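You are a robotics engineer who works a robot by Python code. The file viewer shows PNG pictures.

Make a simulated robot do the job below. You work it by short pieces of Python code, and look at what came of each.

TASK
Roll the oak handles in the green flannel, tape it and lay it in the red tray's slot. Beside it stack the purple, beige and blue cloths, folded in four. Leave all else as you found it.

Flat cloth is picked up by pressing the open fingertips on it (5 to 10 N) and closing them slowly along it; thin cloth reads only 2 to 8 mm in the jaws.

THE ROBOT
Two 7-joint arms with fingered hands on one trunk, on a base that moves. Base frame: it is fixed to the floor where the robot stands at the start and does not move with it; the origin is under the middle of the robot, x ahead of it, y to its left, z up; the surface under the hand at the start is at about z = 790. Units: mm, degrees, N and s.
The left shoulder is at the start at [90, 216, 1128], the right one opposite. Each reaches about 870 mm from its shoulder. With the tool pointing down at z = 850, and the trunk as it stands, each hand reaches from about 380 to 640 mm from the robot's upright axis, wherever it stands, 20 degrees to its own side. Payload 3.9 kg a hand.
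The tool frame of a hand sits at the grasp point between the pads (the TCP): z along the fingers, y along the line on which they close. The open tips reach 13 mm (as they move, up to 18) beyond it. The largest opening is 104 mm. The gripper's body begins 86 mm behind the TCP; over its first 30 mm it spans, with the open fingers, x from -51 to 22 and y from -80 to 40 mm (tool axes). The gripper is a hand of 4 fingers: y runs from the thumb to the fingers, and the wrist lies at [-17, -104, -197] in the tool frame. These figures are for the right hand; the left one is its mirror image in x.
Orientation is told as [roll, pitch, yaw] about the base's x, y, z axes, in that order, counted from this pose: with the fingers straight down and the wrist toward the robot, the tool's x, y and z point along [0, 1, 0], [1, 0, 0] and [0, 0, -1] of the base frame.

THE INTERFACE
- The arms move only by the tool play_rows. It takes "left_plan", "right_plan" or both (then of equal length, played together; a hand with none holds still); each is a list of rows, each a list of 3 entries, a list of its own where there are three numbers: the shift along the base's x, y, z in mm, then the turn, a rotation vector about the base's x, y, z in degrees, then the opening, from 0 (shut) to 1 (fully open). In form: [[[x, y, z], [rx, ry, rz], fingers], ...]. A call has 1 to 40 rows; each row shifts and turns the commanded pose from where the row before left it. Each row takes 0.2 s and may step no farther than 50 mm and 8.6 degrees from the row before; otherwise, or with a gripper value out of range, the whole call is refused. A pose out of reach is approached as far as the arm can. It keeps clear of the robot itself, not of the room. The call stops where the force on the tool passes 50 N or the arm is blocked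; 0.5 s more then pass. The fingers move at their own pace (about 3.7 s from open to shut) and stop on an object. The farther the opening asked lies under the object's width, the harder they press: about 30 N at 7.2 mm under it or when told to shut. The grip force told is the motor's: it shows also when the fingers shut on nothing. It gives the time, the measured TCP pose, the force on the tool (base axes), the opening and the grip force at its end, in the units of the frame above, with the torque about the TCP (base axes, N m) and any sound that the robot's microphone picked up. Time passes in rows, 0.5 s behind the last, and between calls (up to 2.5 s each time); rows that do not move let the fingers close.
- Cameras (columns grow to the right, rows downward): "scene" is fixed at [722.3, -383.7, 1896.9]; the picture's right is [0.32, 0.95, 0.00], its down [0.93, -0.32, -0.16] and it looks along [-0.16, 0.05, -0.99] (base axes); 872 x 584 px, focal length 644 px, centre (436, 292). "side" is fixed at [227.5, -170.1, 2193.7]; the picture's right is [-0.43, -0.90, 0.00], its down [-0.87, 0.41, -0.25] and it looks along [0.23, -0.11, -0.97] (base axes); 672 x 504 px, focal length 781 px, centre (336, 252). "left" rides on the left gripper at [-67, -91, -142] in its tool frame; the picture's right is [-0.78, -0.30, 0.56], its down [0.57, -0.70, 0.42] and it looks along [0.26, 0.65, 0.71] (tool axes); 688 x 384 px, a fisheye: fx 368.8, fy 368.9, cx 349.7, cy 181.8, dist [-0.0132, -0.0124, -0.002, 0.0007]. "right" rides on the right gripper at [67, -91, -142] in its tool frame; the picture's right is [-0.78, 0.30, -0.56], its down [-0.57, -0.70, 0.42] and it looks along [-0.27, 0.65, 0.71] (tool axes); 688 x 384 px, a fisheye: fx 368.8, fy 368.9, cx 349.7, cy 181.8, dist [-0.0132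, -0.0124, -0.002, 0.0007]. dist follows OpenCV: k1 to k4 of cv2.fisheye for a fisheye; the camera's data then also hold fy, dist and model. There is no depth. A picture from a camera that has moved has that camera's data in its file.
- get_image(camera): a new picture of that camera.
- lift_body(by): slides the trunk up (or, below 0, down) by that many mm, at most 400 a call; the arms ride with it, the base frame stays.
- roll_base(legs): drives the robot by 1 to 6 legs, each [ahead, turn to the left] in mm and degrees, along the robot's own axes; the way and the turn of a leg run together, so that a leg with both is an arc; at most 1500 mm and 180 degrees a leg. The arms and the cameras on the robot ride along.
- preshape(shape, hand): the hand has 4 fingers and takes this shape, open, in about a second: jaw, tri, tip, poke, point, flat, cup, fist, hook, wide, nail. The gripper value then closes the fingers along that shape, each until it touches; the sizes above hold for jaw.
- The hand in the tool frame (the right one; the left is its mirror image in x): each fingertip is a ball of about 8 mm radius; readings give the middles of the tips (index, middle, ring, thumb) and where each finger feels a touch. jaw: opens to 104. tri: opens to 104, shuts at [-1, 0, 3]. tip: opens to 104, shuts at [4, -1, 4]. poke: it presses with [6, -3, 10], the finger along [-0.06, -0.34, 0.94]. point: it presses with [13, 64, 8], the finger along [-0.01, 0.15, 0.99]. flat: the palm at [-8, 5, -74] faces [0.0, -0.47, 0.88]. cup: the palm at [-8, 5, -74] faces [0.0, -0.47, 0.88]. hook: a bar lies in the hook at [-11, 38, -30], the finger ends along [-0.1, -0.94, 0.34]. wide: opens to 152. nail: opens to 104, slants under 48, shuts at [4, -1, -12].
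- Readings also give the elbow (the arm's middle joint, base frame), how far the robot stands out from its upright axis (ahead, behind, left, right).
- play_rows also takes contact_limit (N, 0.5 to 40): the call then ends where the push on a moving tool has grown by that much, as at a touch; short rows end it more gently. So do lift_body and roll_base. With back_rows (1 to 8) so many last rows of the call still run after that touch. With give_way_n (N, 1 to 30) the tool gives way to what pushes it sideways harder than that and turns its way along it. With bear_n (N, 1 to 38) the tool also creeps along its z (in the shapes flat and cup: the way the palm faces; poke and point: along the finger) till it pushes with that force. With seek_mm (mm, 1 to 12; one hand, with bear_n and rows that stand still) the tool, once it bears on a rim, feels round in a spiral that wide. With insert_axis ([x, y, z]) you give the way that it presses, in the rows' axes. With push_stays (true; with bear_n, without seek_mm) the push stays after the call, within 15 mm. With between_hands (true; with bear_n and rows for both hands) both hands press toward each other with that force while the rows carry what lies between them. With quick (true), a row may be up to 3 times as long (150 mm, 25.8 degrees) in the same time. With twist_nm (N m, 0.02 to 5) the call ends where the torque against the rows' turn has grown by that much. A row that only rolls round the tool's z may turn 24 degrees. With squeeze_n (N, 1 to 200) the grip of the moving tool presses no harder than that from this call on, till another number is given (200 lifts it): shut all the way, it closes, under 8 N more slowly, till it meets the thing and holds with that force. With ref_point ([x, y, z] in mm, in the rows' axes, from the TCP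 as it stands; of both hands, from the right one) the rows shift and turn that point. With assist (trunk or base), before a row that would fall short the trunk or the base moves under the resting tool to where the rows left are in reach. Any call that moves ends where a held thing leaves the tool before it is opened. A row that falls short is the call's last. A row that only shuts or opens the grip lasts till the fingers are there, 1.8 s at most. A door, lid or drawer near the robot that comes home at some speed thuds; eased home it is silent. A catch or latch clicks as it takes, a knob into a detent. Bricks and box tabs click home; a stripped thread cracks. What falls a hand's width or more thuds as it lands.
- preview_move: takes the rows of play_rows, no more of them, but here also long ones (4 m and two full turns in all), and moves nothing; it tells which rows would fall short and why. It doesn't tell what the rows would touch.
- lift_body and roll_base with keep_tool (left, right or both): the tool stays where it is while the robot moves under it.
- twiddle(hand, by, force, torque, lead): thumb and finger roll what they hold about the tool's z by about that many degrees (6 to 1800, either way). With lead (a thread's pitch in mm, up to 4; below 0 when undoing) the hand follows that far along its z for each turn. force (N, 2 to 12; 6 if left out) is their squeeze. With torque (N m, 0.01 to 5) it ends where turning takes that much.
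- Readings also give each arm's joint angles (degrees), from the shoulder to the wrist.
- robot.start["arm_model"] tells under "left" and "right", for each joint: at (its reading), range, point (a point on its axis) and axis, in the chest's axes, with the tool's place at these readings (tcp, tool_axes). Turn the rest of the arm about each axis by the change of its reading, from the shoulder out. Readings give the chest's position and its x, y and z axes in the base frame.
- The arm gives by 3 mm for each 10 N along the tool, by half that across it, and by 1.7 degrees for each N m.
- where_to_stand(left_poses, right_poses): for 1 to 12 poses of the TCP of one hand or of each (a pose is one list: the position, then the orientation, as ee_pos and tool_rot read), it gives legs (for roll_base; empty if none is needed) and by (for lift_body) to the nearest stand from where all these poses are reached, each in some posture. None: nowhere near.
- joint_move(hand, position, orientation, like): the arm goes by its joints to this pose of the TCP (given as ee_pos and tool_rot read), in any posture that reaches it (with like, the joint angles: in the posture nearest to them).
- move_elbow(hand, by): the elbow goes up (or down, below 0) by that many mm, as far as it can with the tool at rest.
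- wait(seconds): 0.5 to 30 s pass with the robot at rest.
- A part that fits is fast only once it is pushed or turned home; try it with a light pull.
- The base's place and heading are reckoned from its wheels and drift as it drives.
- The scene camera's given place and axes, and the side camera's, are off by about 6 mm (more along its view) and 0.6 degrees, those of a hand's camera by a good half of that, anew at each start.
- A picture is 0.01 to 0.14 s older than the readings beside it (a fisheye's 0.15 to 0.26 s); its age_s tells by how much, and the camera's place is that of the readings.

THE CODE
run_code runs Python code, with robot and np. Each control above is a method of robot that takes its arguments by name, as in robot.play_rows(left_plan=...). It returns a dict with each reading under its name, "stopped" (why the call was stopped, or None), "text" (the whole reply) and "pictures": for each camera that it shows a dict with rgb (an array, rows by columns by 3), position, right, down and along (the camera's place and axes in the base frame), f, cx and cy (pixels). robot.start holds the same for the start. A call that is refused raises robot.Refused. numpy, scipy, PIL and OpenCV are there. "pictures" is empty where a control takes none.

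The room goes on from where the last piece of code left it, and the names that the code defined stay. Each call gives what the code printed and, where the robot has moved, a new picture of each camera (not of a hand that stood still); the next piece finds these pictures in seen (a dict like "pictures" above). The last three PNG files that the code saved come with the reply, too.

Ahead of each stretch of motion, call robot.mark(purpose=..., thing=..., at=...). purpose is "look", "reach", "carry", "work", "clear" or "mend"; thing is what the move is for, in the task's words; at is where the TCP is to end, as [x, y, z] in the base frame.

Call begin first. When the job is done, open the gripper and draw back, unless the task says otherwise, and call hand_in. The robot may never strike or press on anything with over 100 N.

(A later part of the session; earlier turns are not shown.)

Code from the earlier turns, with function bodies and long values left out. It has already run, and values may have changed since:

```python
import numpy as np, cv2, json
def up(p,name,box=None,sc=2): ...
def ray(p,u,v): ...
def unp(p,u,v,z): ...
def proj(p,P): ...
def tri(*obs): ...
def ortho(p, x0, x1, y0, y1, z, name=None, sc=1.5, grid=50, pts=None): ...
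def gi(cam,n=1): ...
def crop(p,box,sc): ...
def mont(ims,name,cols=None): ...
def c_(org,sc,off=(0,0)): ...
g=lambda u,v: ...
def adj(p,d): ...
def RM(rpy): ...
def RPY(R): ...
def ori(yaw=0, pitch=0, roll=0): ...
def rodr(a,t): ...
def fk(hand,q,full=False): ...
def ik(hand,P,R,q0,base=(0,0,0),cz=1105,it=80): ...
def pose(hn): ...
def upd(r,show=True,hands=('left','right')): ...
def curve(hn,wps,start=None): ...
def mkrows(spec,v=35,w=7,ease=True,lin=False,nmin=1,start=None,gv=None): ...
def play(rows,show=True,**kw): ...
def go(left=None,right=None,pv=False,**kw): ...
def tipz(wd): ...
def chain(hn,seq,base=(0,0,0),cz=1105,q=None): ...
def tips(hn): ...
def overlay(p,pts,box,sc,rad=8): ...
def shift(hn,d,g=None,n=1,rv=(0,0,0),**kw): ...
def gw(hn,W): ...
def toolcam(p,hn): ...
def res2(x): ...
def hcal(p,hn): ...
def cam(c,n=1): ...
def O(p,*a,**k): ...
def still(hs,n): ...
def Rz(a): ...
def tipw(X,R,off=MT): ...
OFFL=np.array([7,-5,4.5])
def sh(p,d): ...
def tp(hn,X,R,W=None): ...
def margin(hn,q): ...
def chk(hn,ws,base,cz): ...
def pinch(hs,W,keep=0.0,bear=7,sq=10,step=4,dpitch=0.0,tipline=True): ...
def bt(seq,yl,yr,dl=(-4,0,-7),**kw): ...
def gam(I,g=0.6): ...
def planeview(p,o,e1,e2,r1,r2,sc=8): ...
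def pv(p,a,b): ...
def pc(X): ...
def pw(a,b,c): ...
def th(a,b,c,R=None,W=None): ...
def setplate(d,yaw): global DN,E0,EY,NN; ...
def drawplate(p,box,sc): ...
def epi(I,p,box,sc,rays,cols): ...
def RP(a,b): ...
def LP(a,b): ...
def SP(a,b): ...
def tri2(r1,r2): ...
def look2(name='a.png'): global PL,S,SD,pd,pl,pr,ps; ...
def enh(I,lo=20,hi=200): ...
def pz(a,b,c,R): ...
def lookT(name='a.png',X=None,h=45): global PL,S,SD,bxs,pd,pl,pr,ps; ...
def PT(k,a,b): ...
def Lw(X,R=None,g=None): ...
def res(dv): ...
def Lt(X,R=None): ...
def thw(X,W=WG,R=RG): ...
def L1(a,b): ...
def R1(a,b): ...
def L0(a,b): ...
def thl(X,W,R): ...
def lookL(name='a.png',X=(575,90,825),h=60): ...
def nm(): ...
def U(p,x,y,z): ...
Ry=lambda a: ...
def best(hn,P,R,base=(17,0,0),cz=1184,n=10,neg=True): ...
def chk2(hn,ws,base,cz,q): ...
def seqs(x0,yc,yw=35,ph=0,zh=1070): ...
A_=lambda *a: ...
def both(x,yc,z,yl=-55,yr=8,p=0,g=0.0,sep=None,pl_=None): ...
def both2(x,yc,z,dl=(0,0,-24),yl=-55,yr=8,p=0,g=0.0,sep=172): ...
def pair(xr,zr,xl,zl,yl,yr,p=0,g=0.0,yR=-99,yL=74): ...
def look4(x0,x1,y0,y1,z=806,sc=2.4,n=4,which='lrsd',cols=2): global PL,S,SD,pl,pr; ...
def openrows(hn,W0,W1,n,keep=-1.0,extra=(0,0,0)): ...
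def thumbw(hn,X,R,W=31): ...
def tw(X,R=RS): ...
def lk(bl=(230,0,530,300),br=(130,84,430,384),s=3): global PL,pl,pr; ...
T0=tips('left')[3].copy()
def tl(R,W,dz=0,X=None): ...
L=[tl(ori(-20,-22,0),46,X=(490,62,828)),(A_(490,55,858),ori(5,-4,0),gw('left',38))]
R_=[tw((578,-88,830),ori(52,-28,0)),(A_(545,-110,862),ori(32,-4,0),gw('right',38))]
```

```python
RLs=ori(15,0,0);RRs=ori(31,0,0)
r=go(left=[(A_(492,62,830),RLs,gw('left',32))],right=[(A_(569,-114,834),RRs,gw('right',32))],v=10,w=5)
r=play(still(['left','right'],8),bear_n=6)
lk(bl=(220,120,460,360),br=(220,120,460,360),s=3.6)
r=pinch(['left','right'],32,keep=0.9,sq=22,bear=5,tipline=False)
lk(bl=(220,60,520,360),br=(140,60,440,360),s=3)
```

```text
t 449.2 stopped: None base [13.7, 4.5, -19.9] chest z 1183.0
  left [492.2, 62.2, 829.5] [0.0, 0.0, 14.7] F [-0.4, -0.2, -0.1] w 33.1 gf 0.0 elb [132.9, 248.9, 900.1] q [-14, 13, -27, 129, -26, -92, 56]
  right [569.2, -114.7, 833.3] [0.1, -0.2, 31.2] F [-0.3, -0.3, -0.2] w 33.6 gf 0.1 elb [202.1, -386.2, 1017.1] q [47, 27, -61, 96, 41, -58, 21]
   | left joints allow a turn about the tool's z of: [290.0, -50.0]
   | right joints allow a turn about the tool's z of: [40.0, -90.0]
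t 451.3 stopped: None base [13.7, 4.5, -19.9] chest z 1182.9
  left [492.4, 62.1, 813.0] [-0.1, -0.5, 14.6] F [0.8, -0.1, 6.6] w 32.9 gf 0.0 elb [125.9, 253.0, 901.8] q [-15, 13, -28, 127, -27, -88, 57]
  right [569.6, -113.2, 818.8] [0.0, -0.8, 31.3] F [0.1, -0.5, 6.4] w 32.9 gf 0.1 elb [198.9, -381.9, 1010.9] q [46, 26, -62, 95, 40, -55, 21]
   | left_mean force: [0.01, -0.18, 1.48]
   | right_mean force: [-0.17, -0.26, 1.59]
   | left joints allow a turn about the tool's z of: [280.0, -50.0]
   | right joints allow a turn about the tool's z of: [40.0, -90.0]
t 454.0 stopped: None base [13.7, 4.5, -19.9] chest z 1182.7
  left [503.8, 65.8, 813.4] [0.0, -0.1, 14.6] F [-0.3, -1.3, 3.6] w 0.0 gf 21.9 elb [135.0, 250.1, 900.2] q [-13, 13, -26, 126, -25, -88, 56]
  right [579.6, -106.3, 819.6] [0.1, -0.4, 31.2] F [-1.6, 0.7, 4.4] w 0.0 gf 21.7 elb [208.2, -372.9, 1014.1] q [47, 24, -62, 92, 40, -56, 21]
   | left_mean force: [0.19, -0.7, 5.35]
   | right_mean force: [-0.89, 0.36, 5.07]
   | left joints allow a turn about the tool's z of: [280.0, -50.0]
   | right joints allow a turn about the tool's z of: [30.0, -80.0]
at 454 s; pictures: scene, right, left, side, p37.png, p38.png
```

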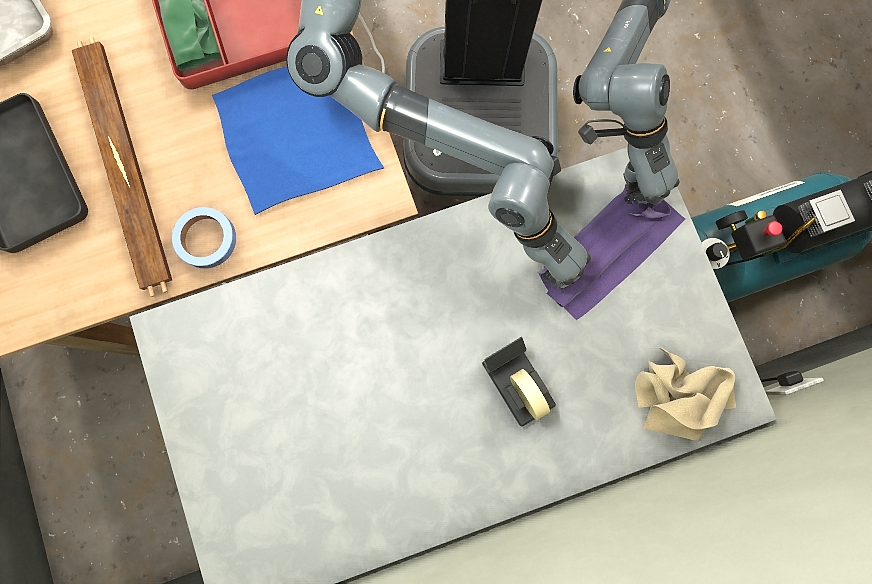

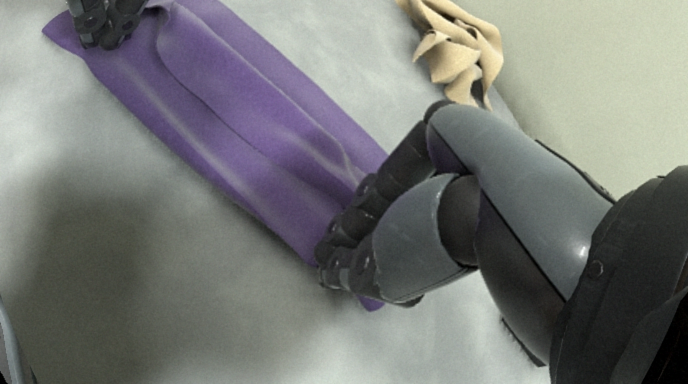

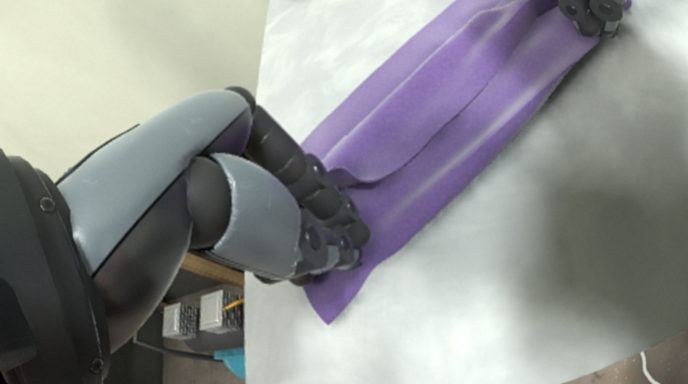

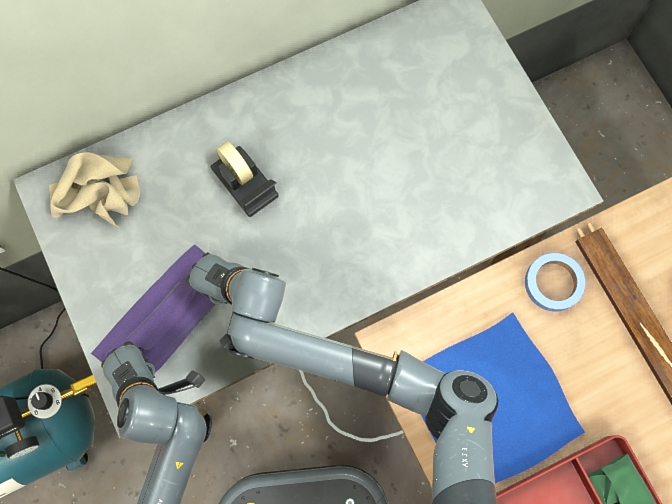

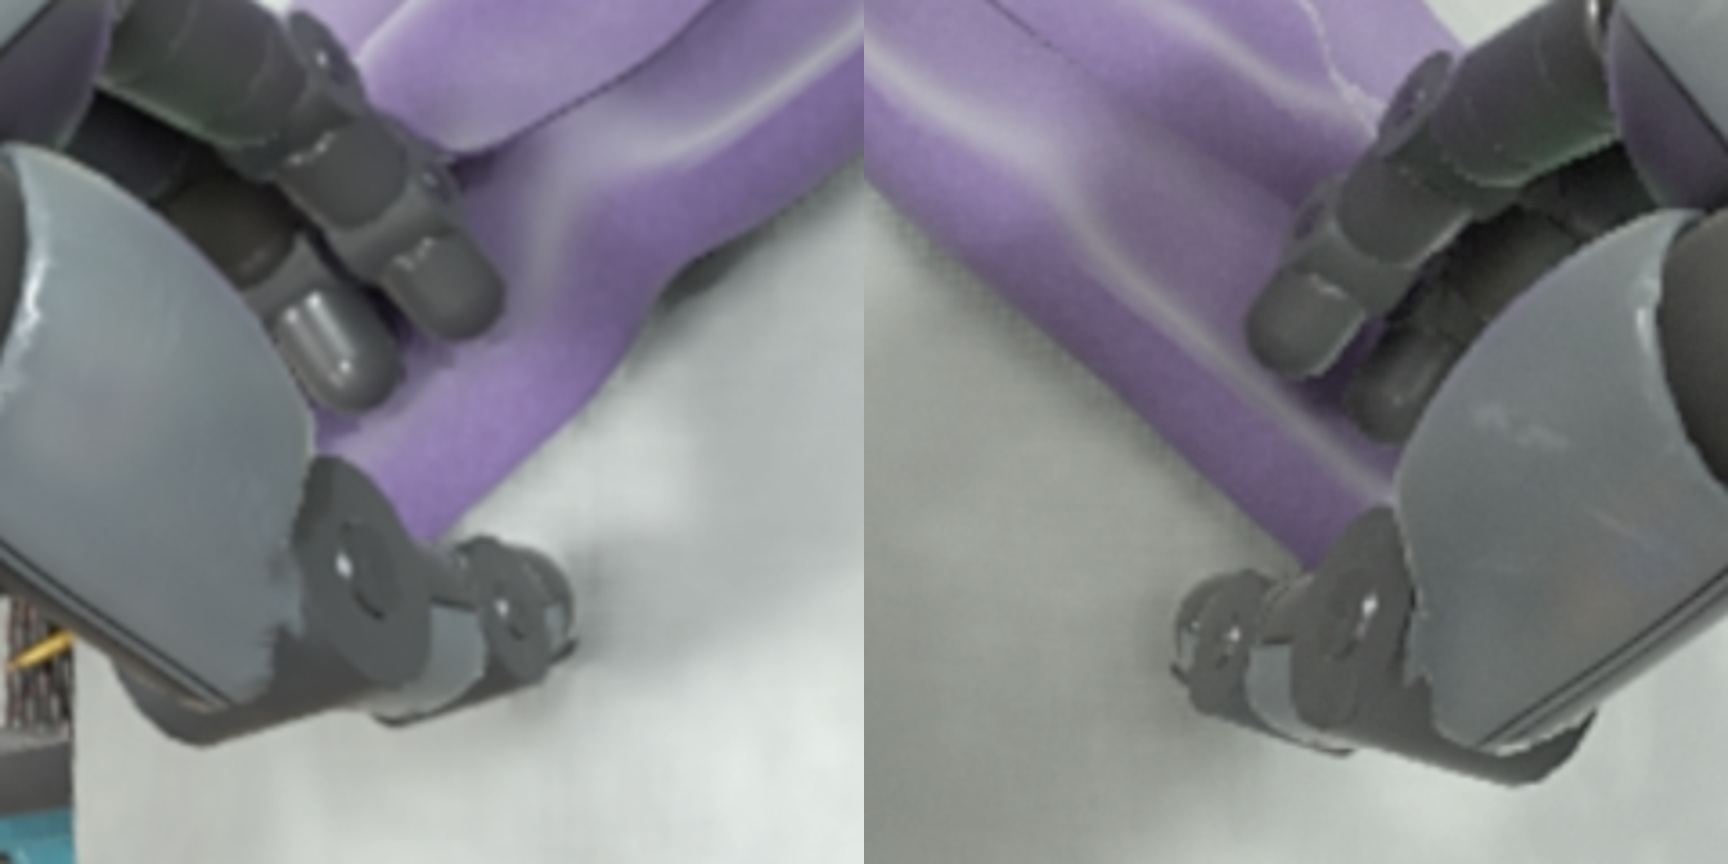

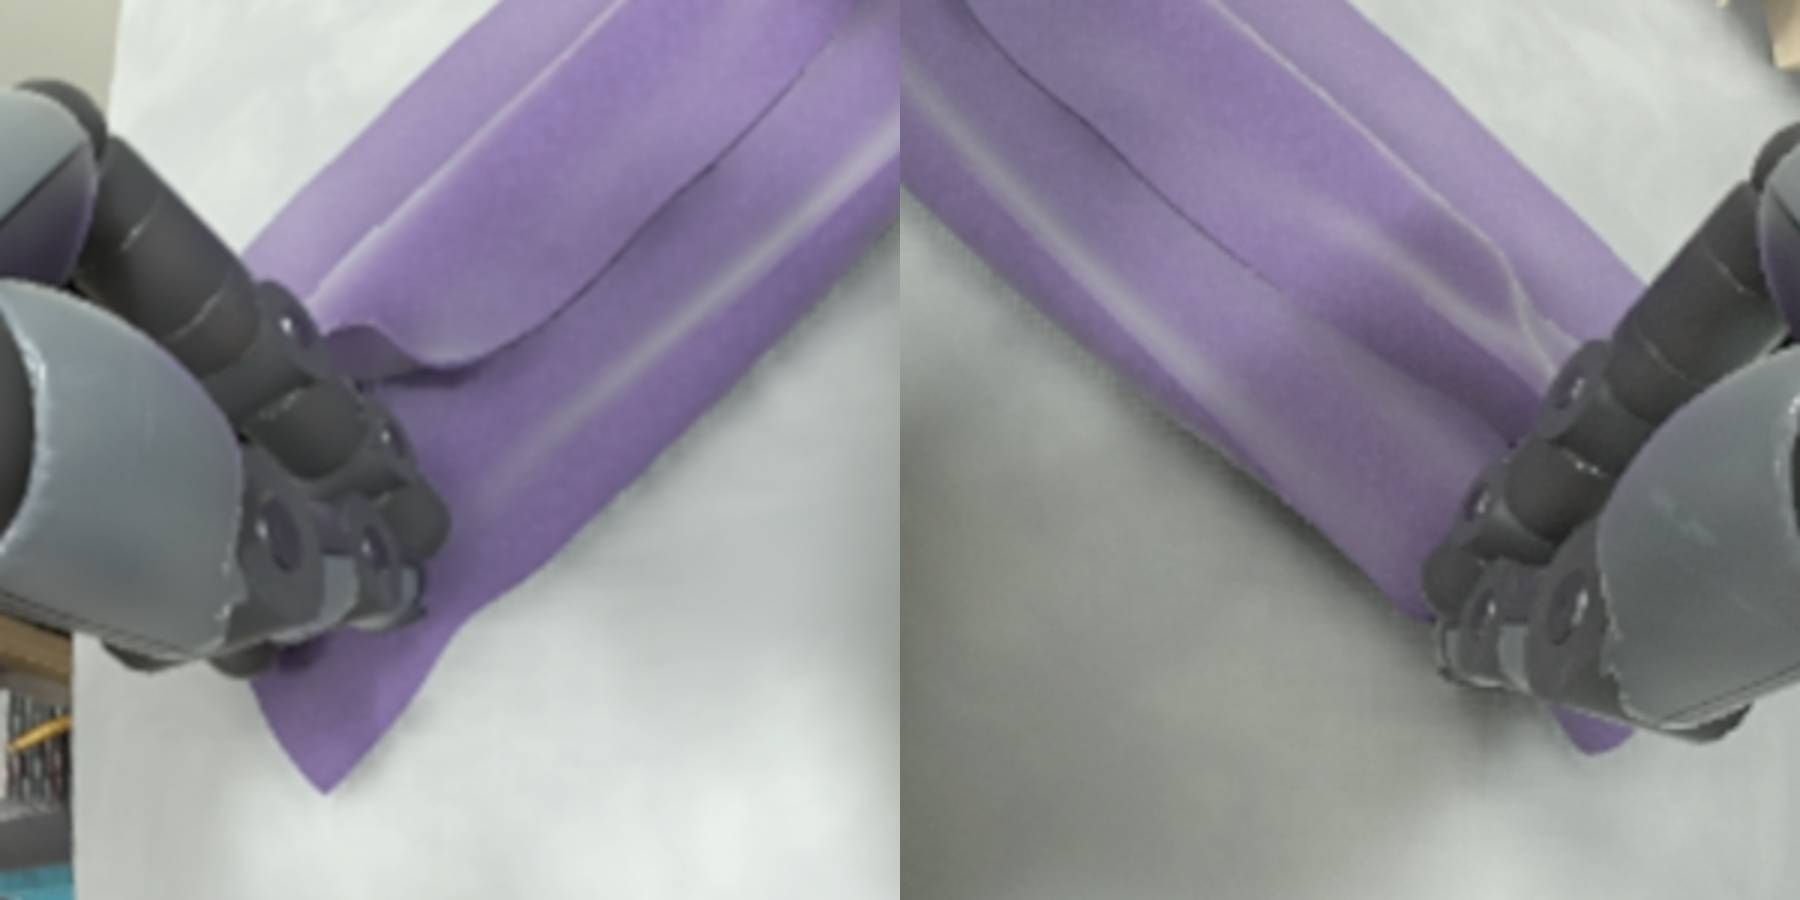

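```python
v_=A_(0.919,0.394,0)
PLc=pose('left')[0];PRc=pose('right')[0]
L=[(PLc+A_(0,0,14),RLs,gw('left',10)),(PLc+v_*11+A_(0,0,22),RLs,gw('left',38))]
R_=[(PRc+A_(0,0,14),RRs,gw('right',10)),(PRc+v_*11+A_(0,0,22),RRs,gw('right',38))]
r=go(left=L,right=R_,v=7,gv=0.055,ease=False)
look4(450,700,-200,150,sc=2.6,n=6,which='lr')
print(tips('left')+OFFL,tips('right'))
```

```text
t 455.9 stopped: None base [13.7, 4.5, -19.9] chest z 1182.7
  left [515.2, 70.4, 833.7] [-0.3, 0.3, 15.2] F [-0.5, -0.1, -0.1] w 33.8 gf 0.0 elb [149.0, 243.1, 898.1] q [-10, 12, -23, 127, -23, -92, 54]
  right [591.0, -102.7, 838.8] [0.2, 0.3, 31.2] F [-0.4, -0.2, -0.2] w 35.2 gf 0.0 elb [221.0, -369.0, 1024.1] q [50, 23, -61, 91, 43, -58, 20]
   | left joints allow a turn about the tool's z of: [280.0, -40.0]
   | right joints allow a turn about the tool's z of: [30.0, -80.0]
[[550.33773313  63.59447357 834.30795056]
 [545.64627306  83.1482061  834.19956755]
 [539.57259396 103.27637426 837.29266767]
 [496.11566738  57.98535252 835.24355037]] [[ 608.1212411   -81.20796441  834.59815405]
 [ 619.7294425   -97.67558905  834.32066653]
 [ 631.23504874 -116.44293344  838.04327441]
 [ 567.71881025 -116.20647709  836.84263431]]
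at 456 s; pictures: scene, right, left, side, p39.png
```

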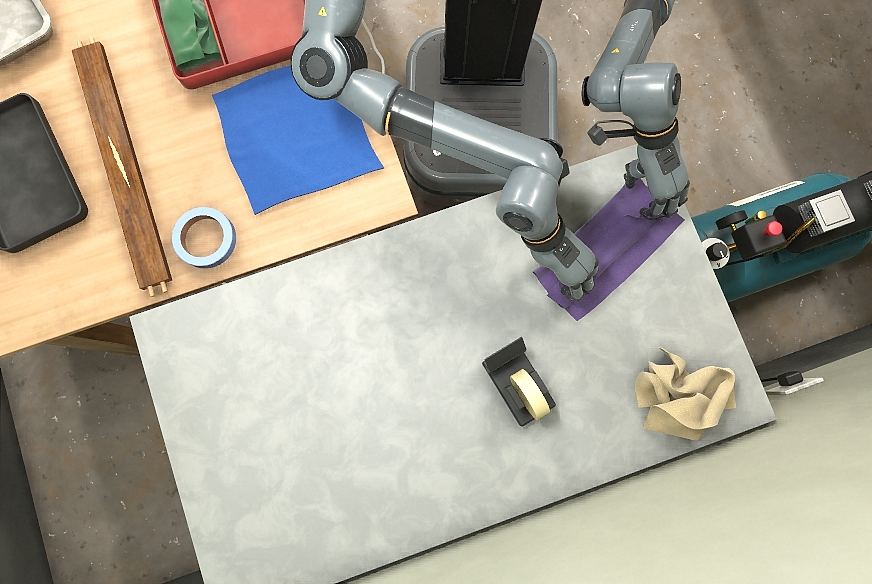

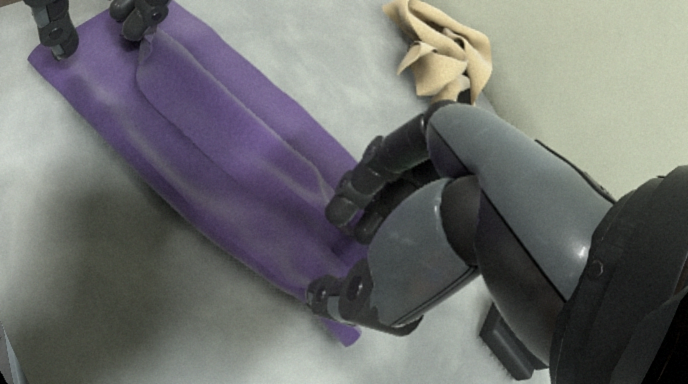

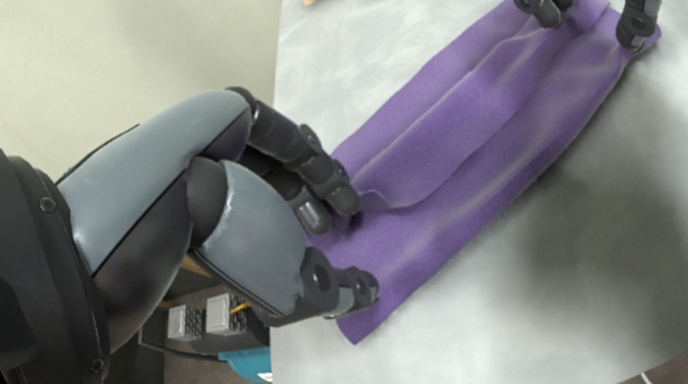

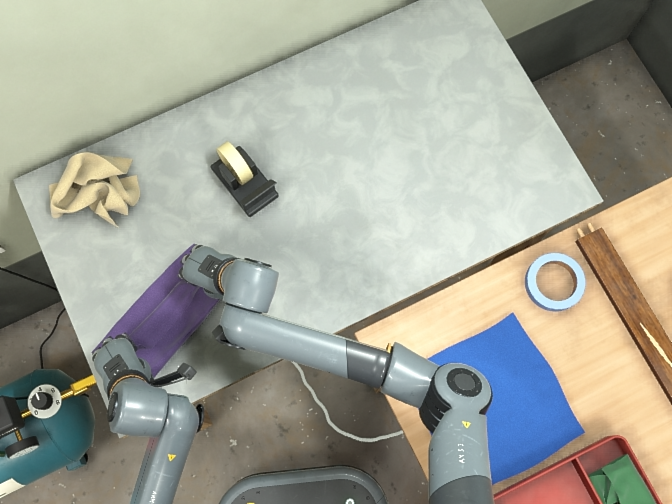

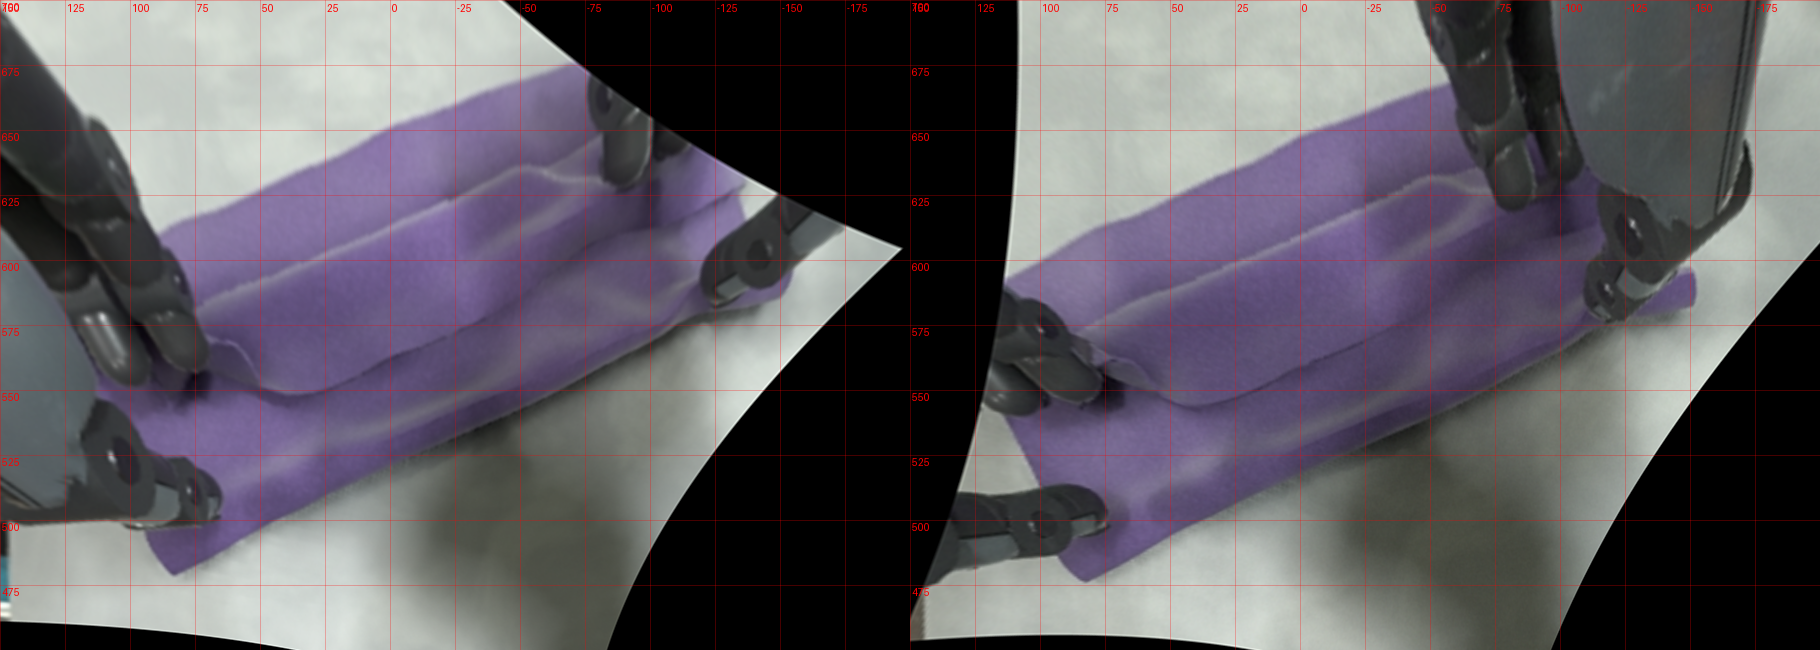

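```python
PLc=pose('left')[0];PRc=pose('right')[0]
r=go(left=[(A_(PLc[0]+2,PLc[1]-3,824),RLs,gw('left',38))],right=[(A_(PRc[0]+11,PRc[1]+5,829),RRs,gw('right',38))],v=6,ease=False)
r=play(still(['left','right'],6),bear_n=7)
r=pinch(['left','right'],38,keep=0.9,sq=22,bear=6,tipline=False)
lk(bl=(220,60,520,360),br=(140,60,440,360),s=3)
```

```text
t 456.9 stopped: None base [13.7, 4.5, -19.9] chest z 1182.8
  left [517.0, 67.1, 823.8] [0.1, 0.0, 15.2] F [-0.2, 0.0, 0.1] w 37.3 gf 0.1 elb [147.9, 243.0, 898.0] q [-10, 12, -24, 125, -24, -90, 55]
  right [601.7, -97.8, 828.6] [-0.1, 0.0, 30.8] F [-0.6, -0.2, 0.1] w 36.1 gf 0.2 elb [226.0, -358.1, 1022.0] q [51, 21, -62, 87, 42, -56, 20]
   | left joints allow a turn about the tool's z of: [280.0, -40.0]
   | right joints allow a turn about the tool's z of: [30.0, -70.0]
t 458.4 stopped: None base [13.7, 4.5, -19.9] chest z 1182.8
  left [516.6, 67.0, 815.3] [-0.1, -0.5, 15.2] F [-0.3, 0.2, 5.2] w 38.2 gf 0.1 elb [144.0, 245.1, 898.9] q [-11, 13, -24, 124, -24, -88, 56]
  right [601.8, -97.4, 819.6] [-0.2, -0.5, 30.7] F [-0.2, -1.1, 6.6] w 39.1 gf 0.0 elb [224.0, -355.0, 1018.0] q [50, 20, -62, 86, 41, -54, 20]
   | left_mean force: [-0.29, -0.1, 2.85]
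   | right_mean force: [-0.25, -0.22, 2.46]
   | left joints allow a turn about the tool's z of: [280.0, -40.0]
   | right joints allow a turn about the tool's z of: [30.0, -70.0]
t 460.6 stopped: stopped in row 9 (left hand): the held thing left the tool; the commanded pose is now the measured one base [13.7, 4.5, -19.9] chest z 1182.7
  left [528.0, 70.4, 814.7] [-0.3, -0.5, 15.1] F [-0.1, -0.4, 5.8] w 0.0 gf 0.0 elb [152.1, 244.0, 898.2] q [-10, 13, -22, 123, -23, -88, 55]
  right [612.3, -90.9, 820.2] [-0.1, -0.5, 30.8] F [-0.9, -0.2, 2.5] w 10.6 gf 21.5 elb [232.9, -346.0, 1022.0] q [51, 18, -62, 82, 42, -54, 19]
   | left joints allow a turn about the tool's z of: [280.0, -40.0]
   | right joints allow a turn about the tool's z of: [30.0, -60.0]
   | stopped in row 9 (left hand): the held thing left the tool; the commanded pose is now the measured one
at 461 s; pictures: scene, right, left, side, p40.png
```

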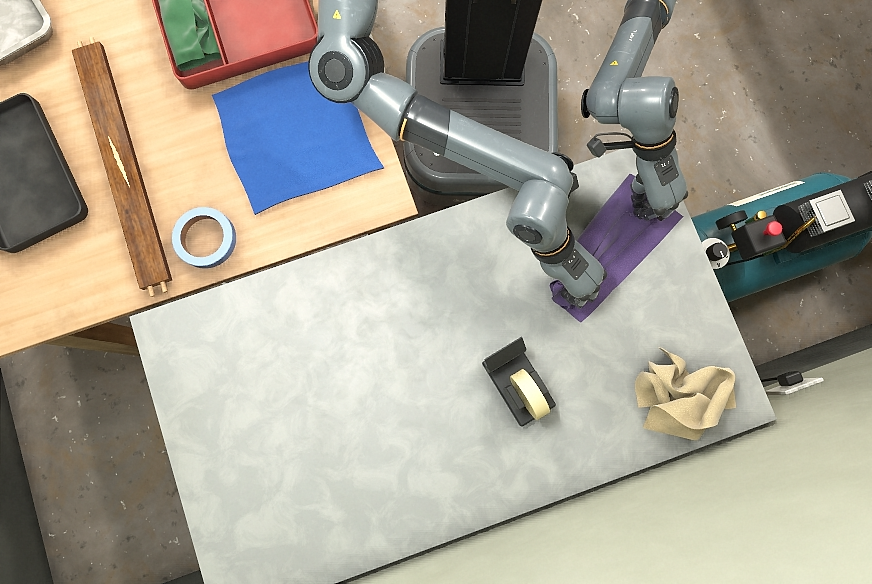

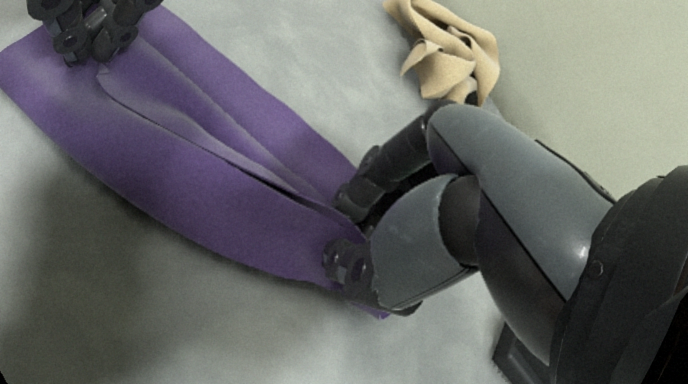

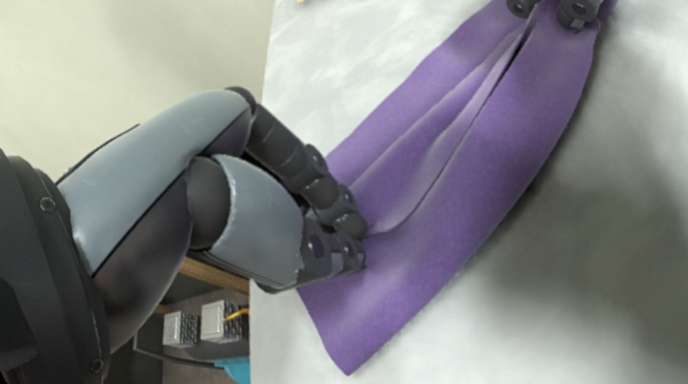

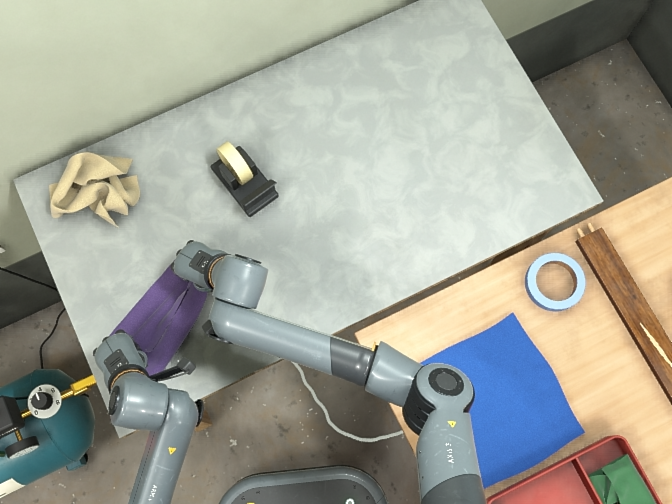

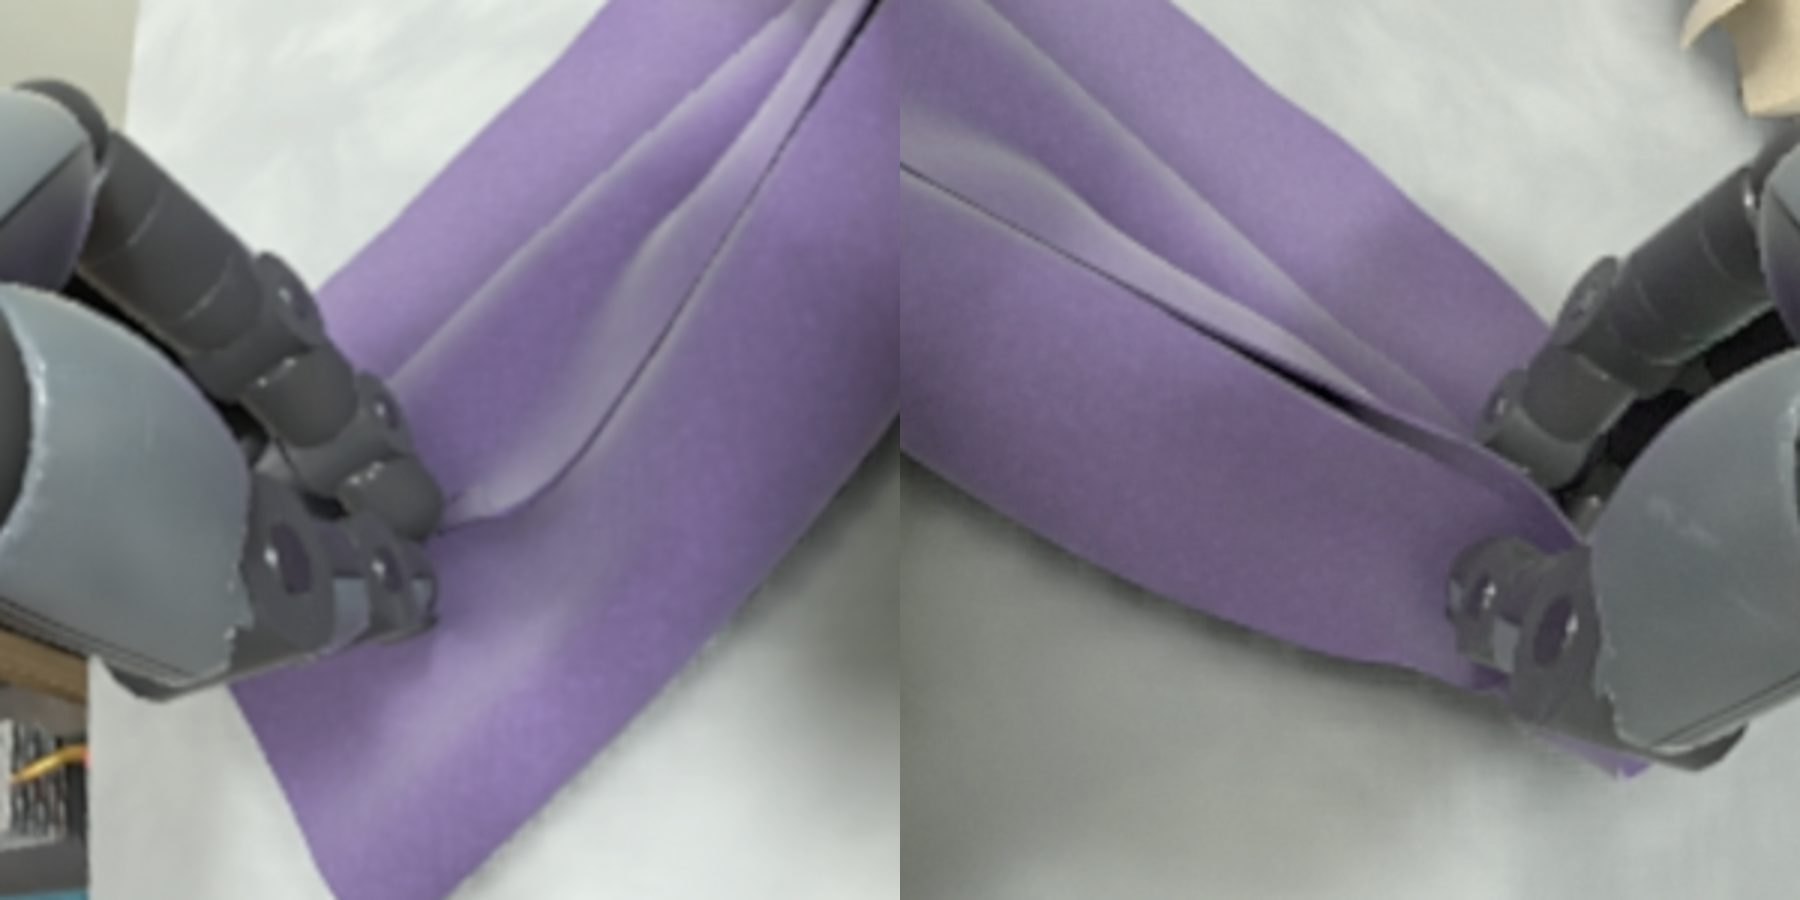

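```python
robot.mark(purpose="mend",thing="purple cloth's curled hem",at=[630,-80,820])
def oprows(hn,Ws,W0,fix,dp=0.0):
    # fix=+1: fingers stay, -1: thumb stays
    P,R=pose(hn);d=R[:,1].copy();d[2]=0;d/=np.linalg.norm(d);rr=[];prev=W0
    for w_ in Ws:
        rr.append([(-fix*d*(w_-prev)/2).tolist(),(np.cross([0,0,1.],d)*dp/len(Ws)).tolist(),gw(hn,w_)]);prev=w_
    return rr
Ws=[14,18,22,26,30,34,38,38]
r=play({'left_plan':oprows('left',Ws,0,1,dp=-3),'right_plan':oprows('right',Ws,10,1,dp=-2)},bear_n=4)
print(r.get('left_touch'),r.get('right_touch'),r['left_moment'],r['right_moment'])
lk(bl=(220,60,520,360),br=(140,60,440,360),s=3)
```

```text
t 463.1 stopped: None base [13.7, 4.5, -19.9] chest z 1182.8
  left [510.7, 65.6, 812.2] [-0.2, -3.3, 15.0] F [0.1, -0.5, 1.3] w 29.7 gf 10.8 elb [130.9, 251.0, 901.1] q [-14, 13, -26, 125, -28, -85, 58]
  right [600.8, -98.4, 818.4] [-0.2, -2.1, 30.8] F [0.1, 0.5, 1.7] w 34.0 gf 9.2 elb [218.0, -359.0, 1013.0] q [48, 21, -62, 87, 40, -53, 20]
   | left joints allow a turn about the tool's z of: [290.0, -50.0]
   | right joints allow a turn about the tool's z of: [30.0, -70.0]
None None [-0.01, -0.11, -0.01] [0.09, -0.05, 0.03]
at 464 s; pictures: scene, right, left, side, p41.png
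```

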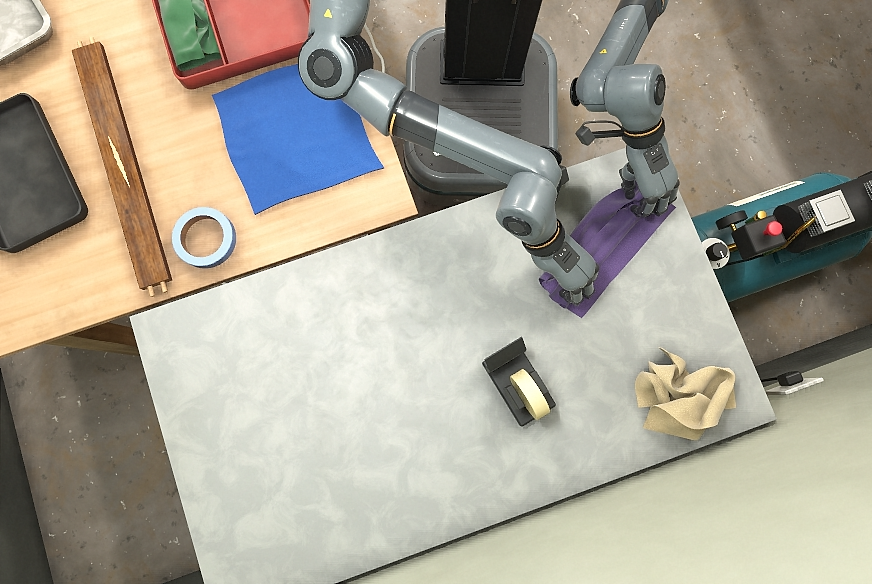

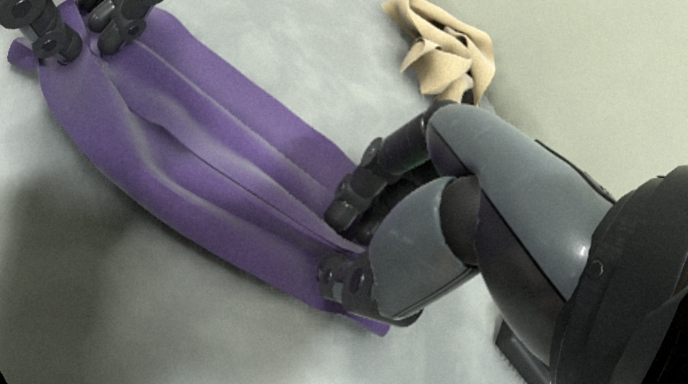

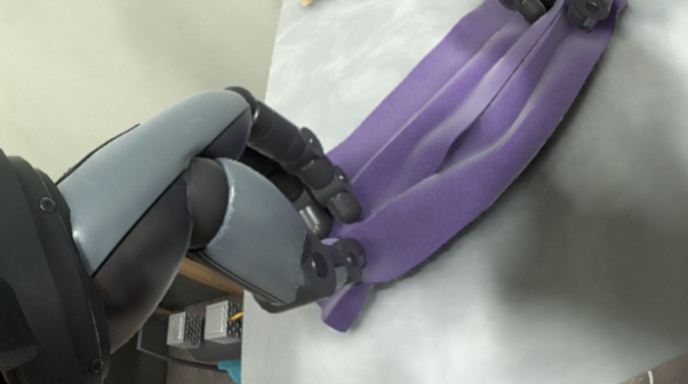

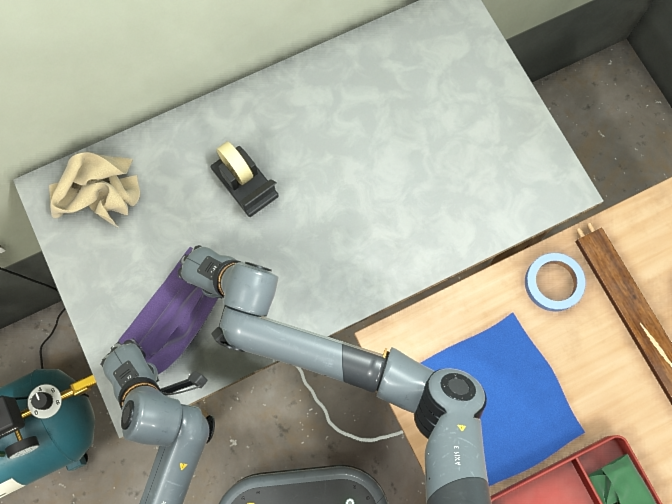

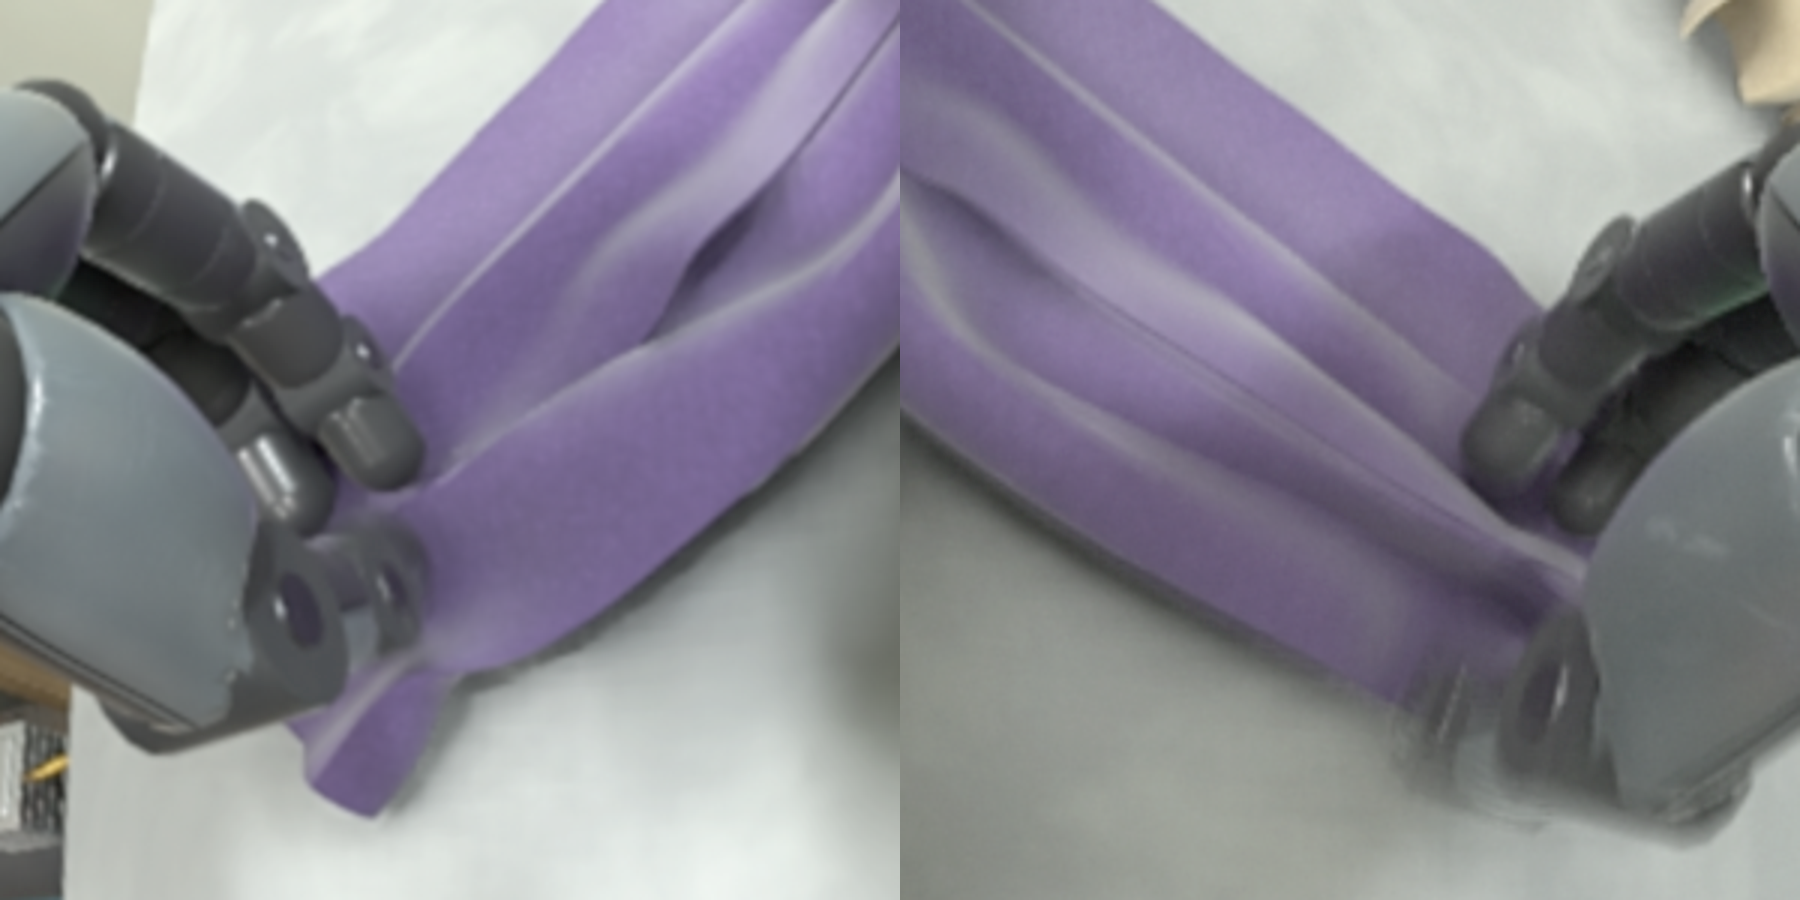

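```python
PLc=pose('left')[0];PRc=pose('right')[0]
L=[(PLc+A_(0,0,14),ori(15,-3,0),gw('left',34)),(A_(520,75,860),ori(-10,0,0),gw('left',36)),(A_(560,110,880),ori(-50,0,0),gw('left',38))]
R_=[(PRc+A_(0,0,14),ori(31,-2,0),gw('right',36)),(A_(605,-105,860),ori(40,0,0),gw('right',36)),(A_(590,-140,880),ori(60,0,0),gw('right',38))]
r=go(left=L,right=R_,v=[7,15,15],w=8)
look4(450,720,-200,160,sc=2.5,n=6)
```

```text
t 467.4 stopped: None base [13.7, 4.5, -19.9] chest z 1182.8
  left [560.1, 110.3, 879.8] [0.2, 0.1, -50.0] F [-0.5, -0.1, -0.3] w 37.7 gf 0.0 elb [212.8, 342.9, 945.1] q [-6, 35, 3, 130, 46, -81, -9]
  right [590.3, -139.4, 879.3] [0.0, -0.3, 59.9] F [-0.5, -0.1, -0.2] w 39.1 gf 0.0 elb [234.0, -390.9, 1063.8] q [57, 28, -54, 86, 76, -62, -23]
   | left joints allow a turn about the tool's z of: [200.0, -110.0]
   | right joints allow a turn about the tool's z of: [140.0, -60.0]
at 467 s; pictures: scene, right, left, side, p42.png
```

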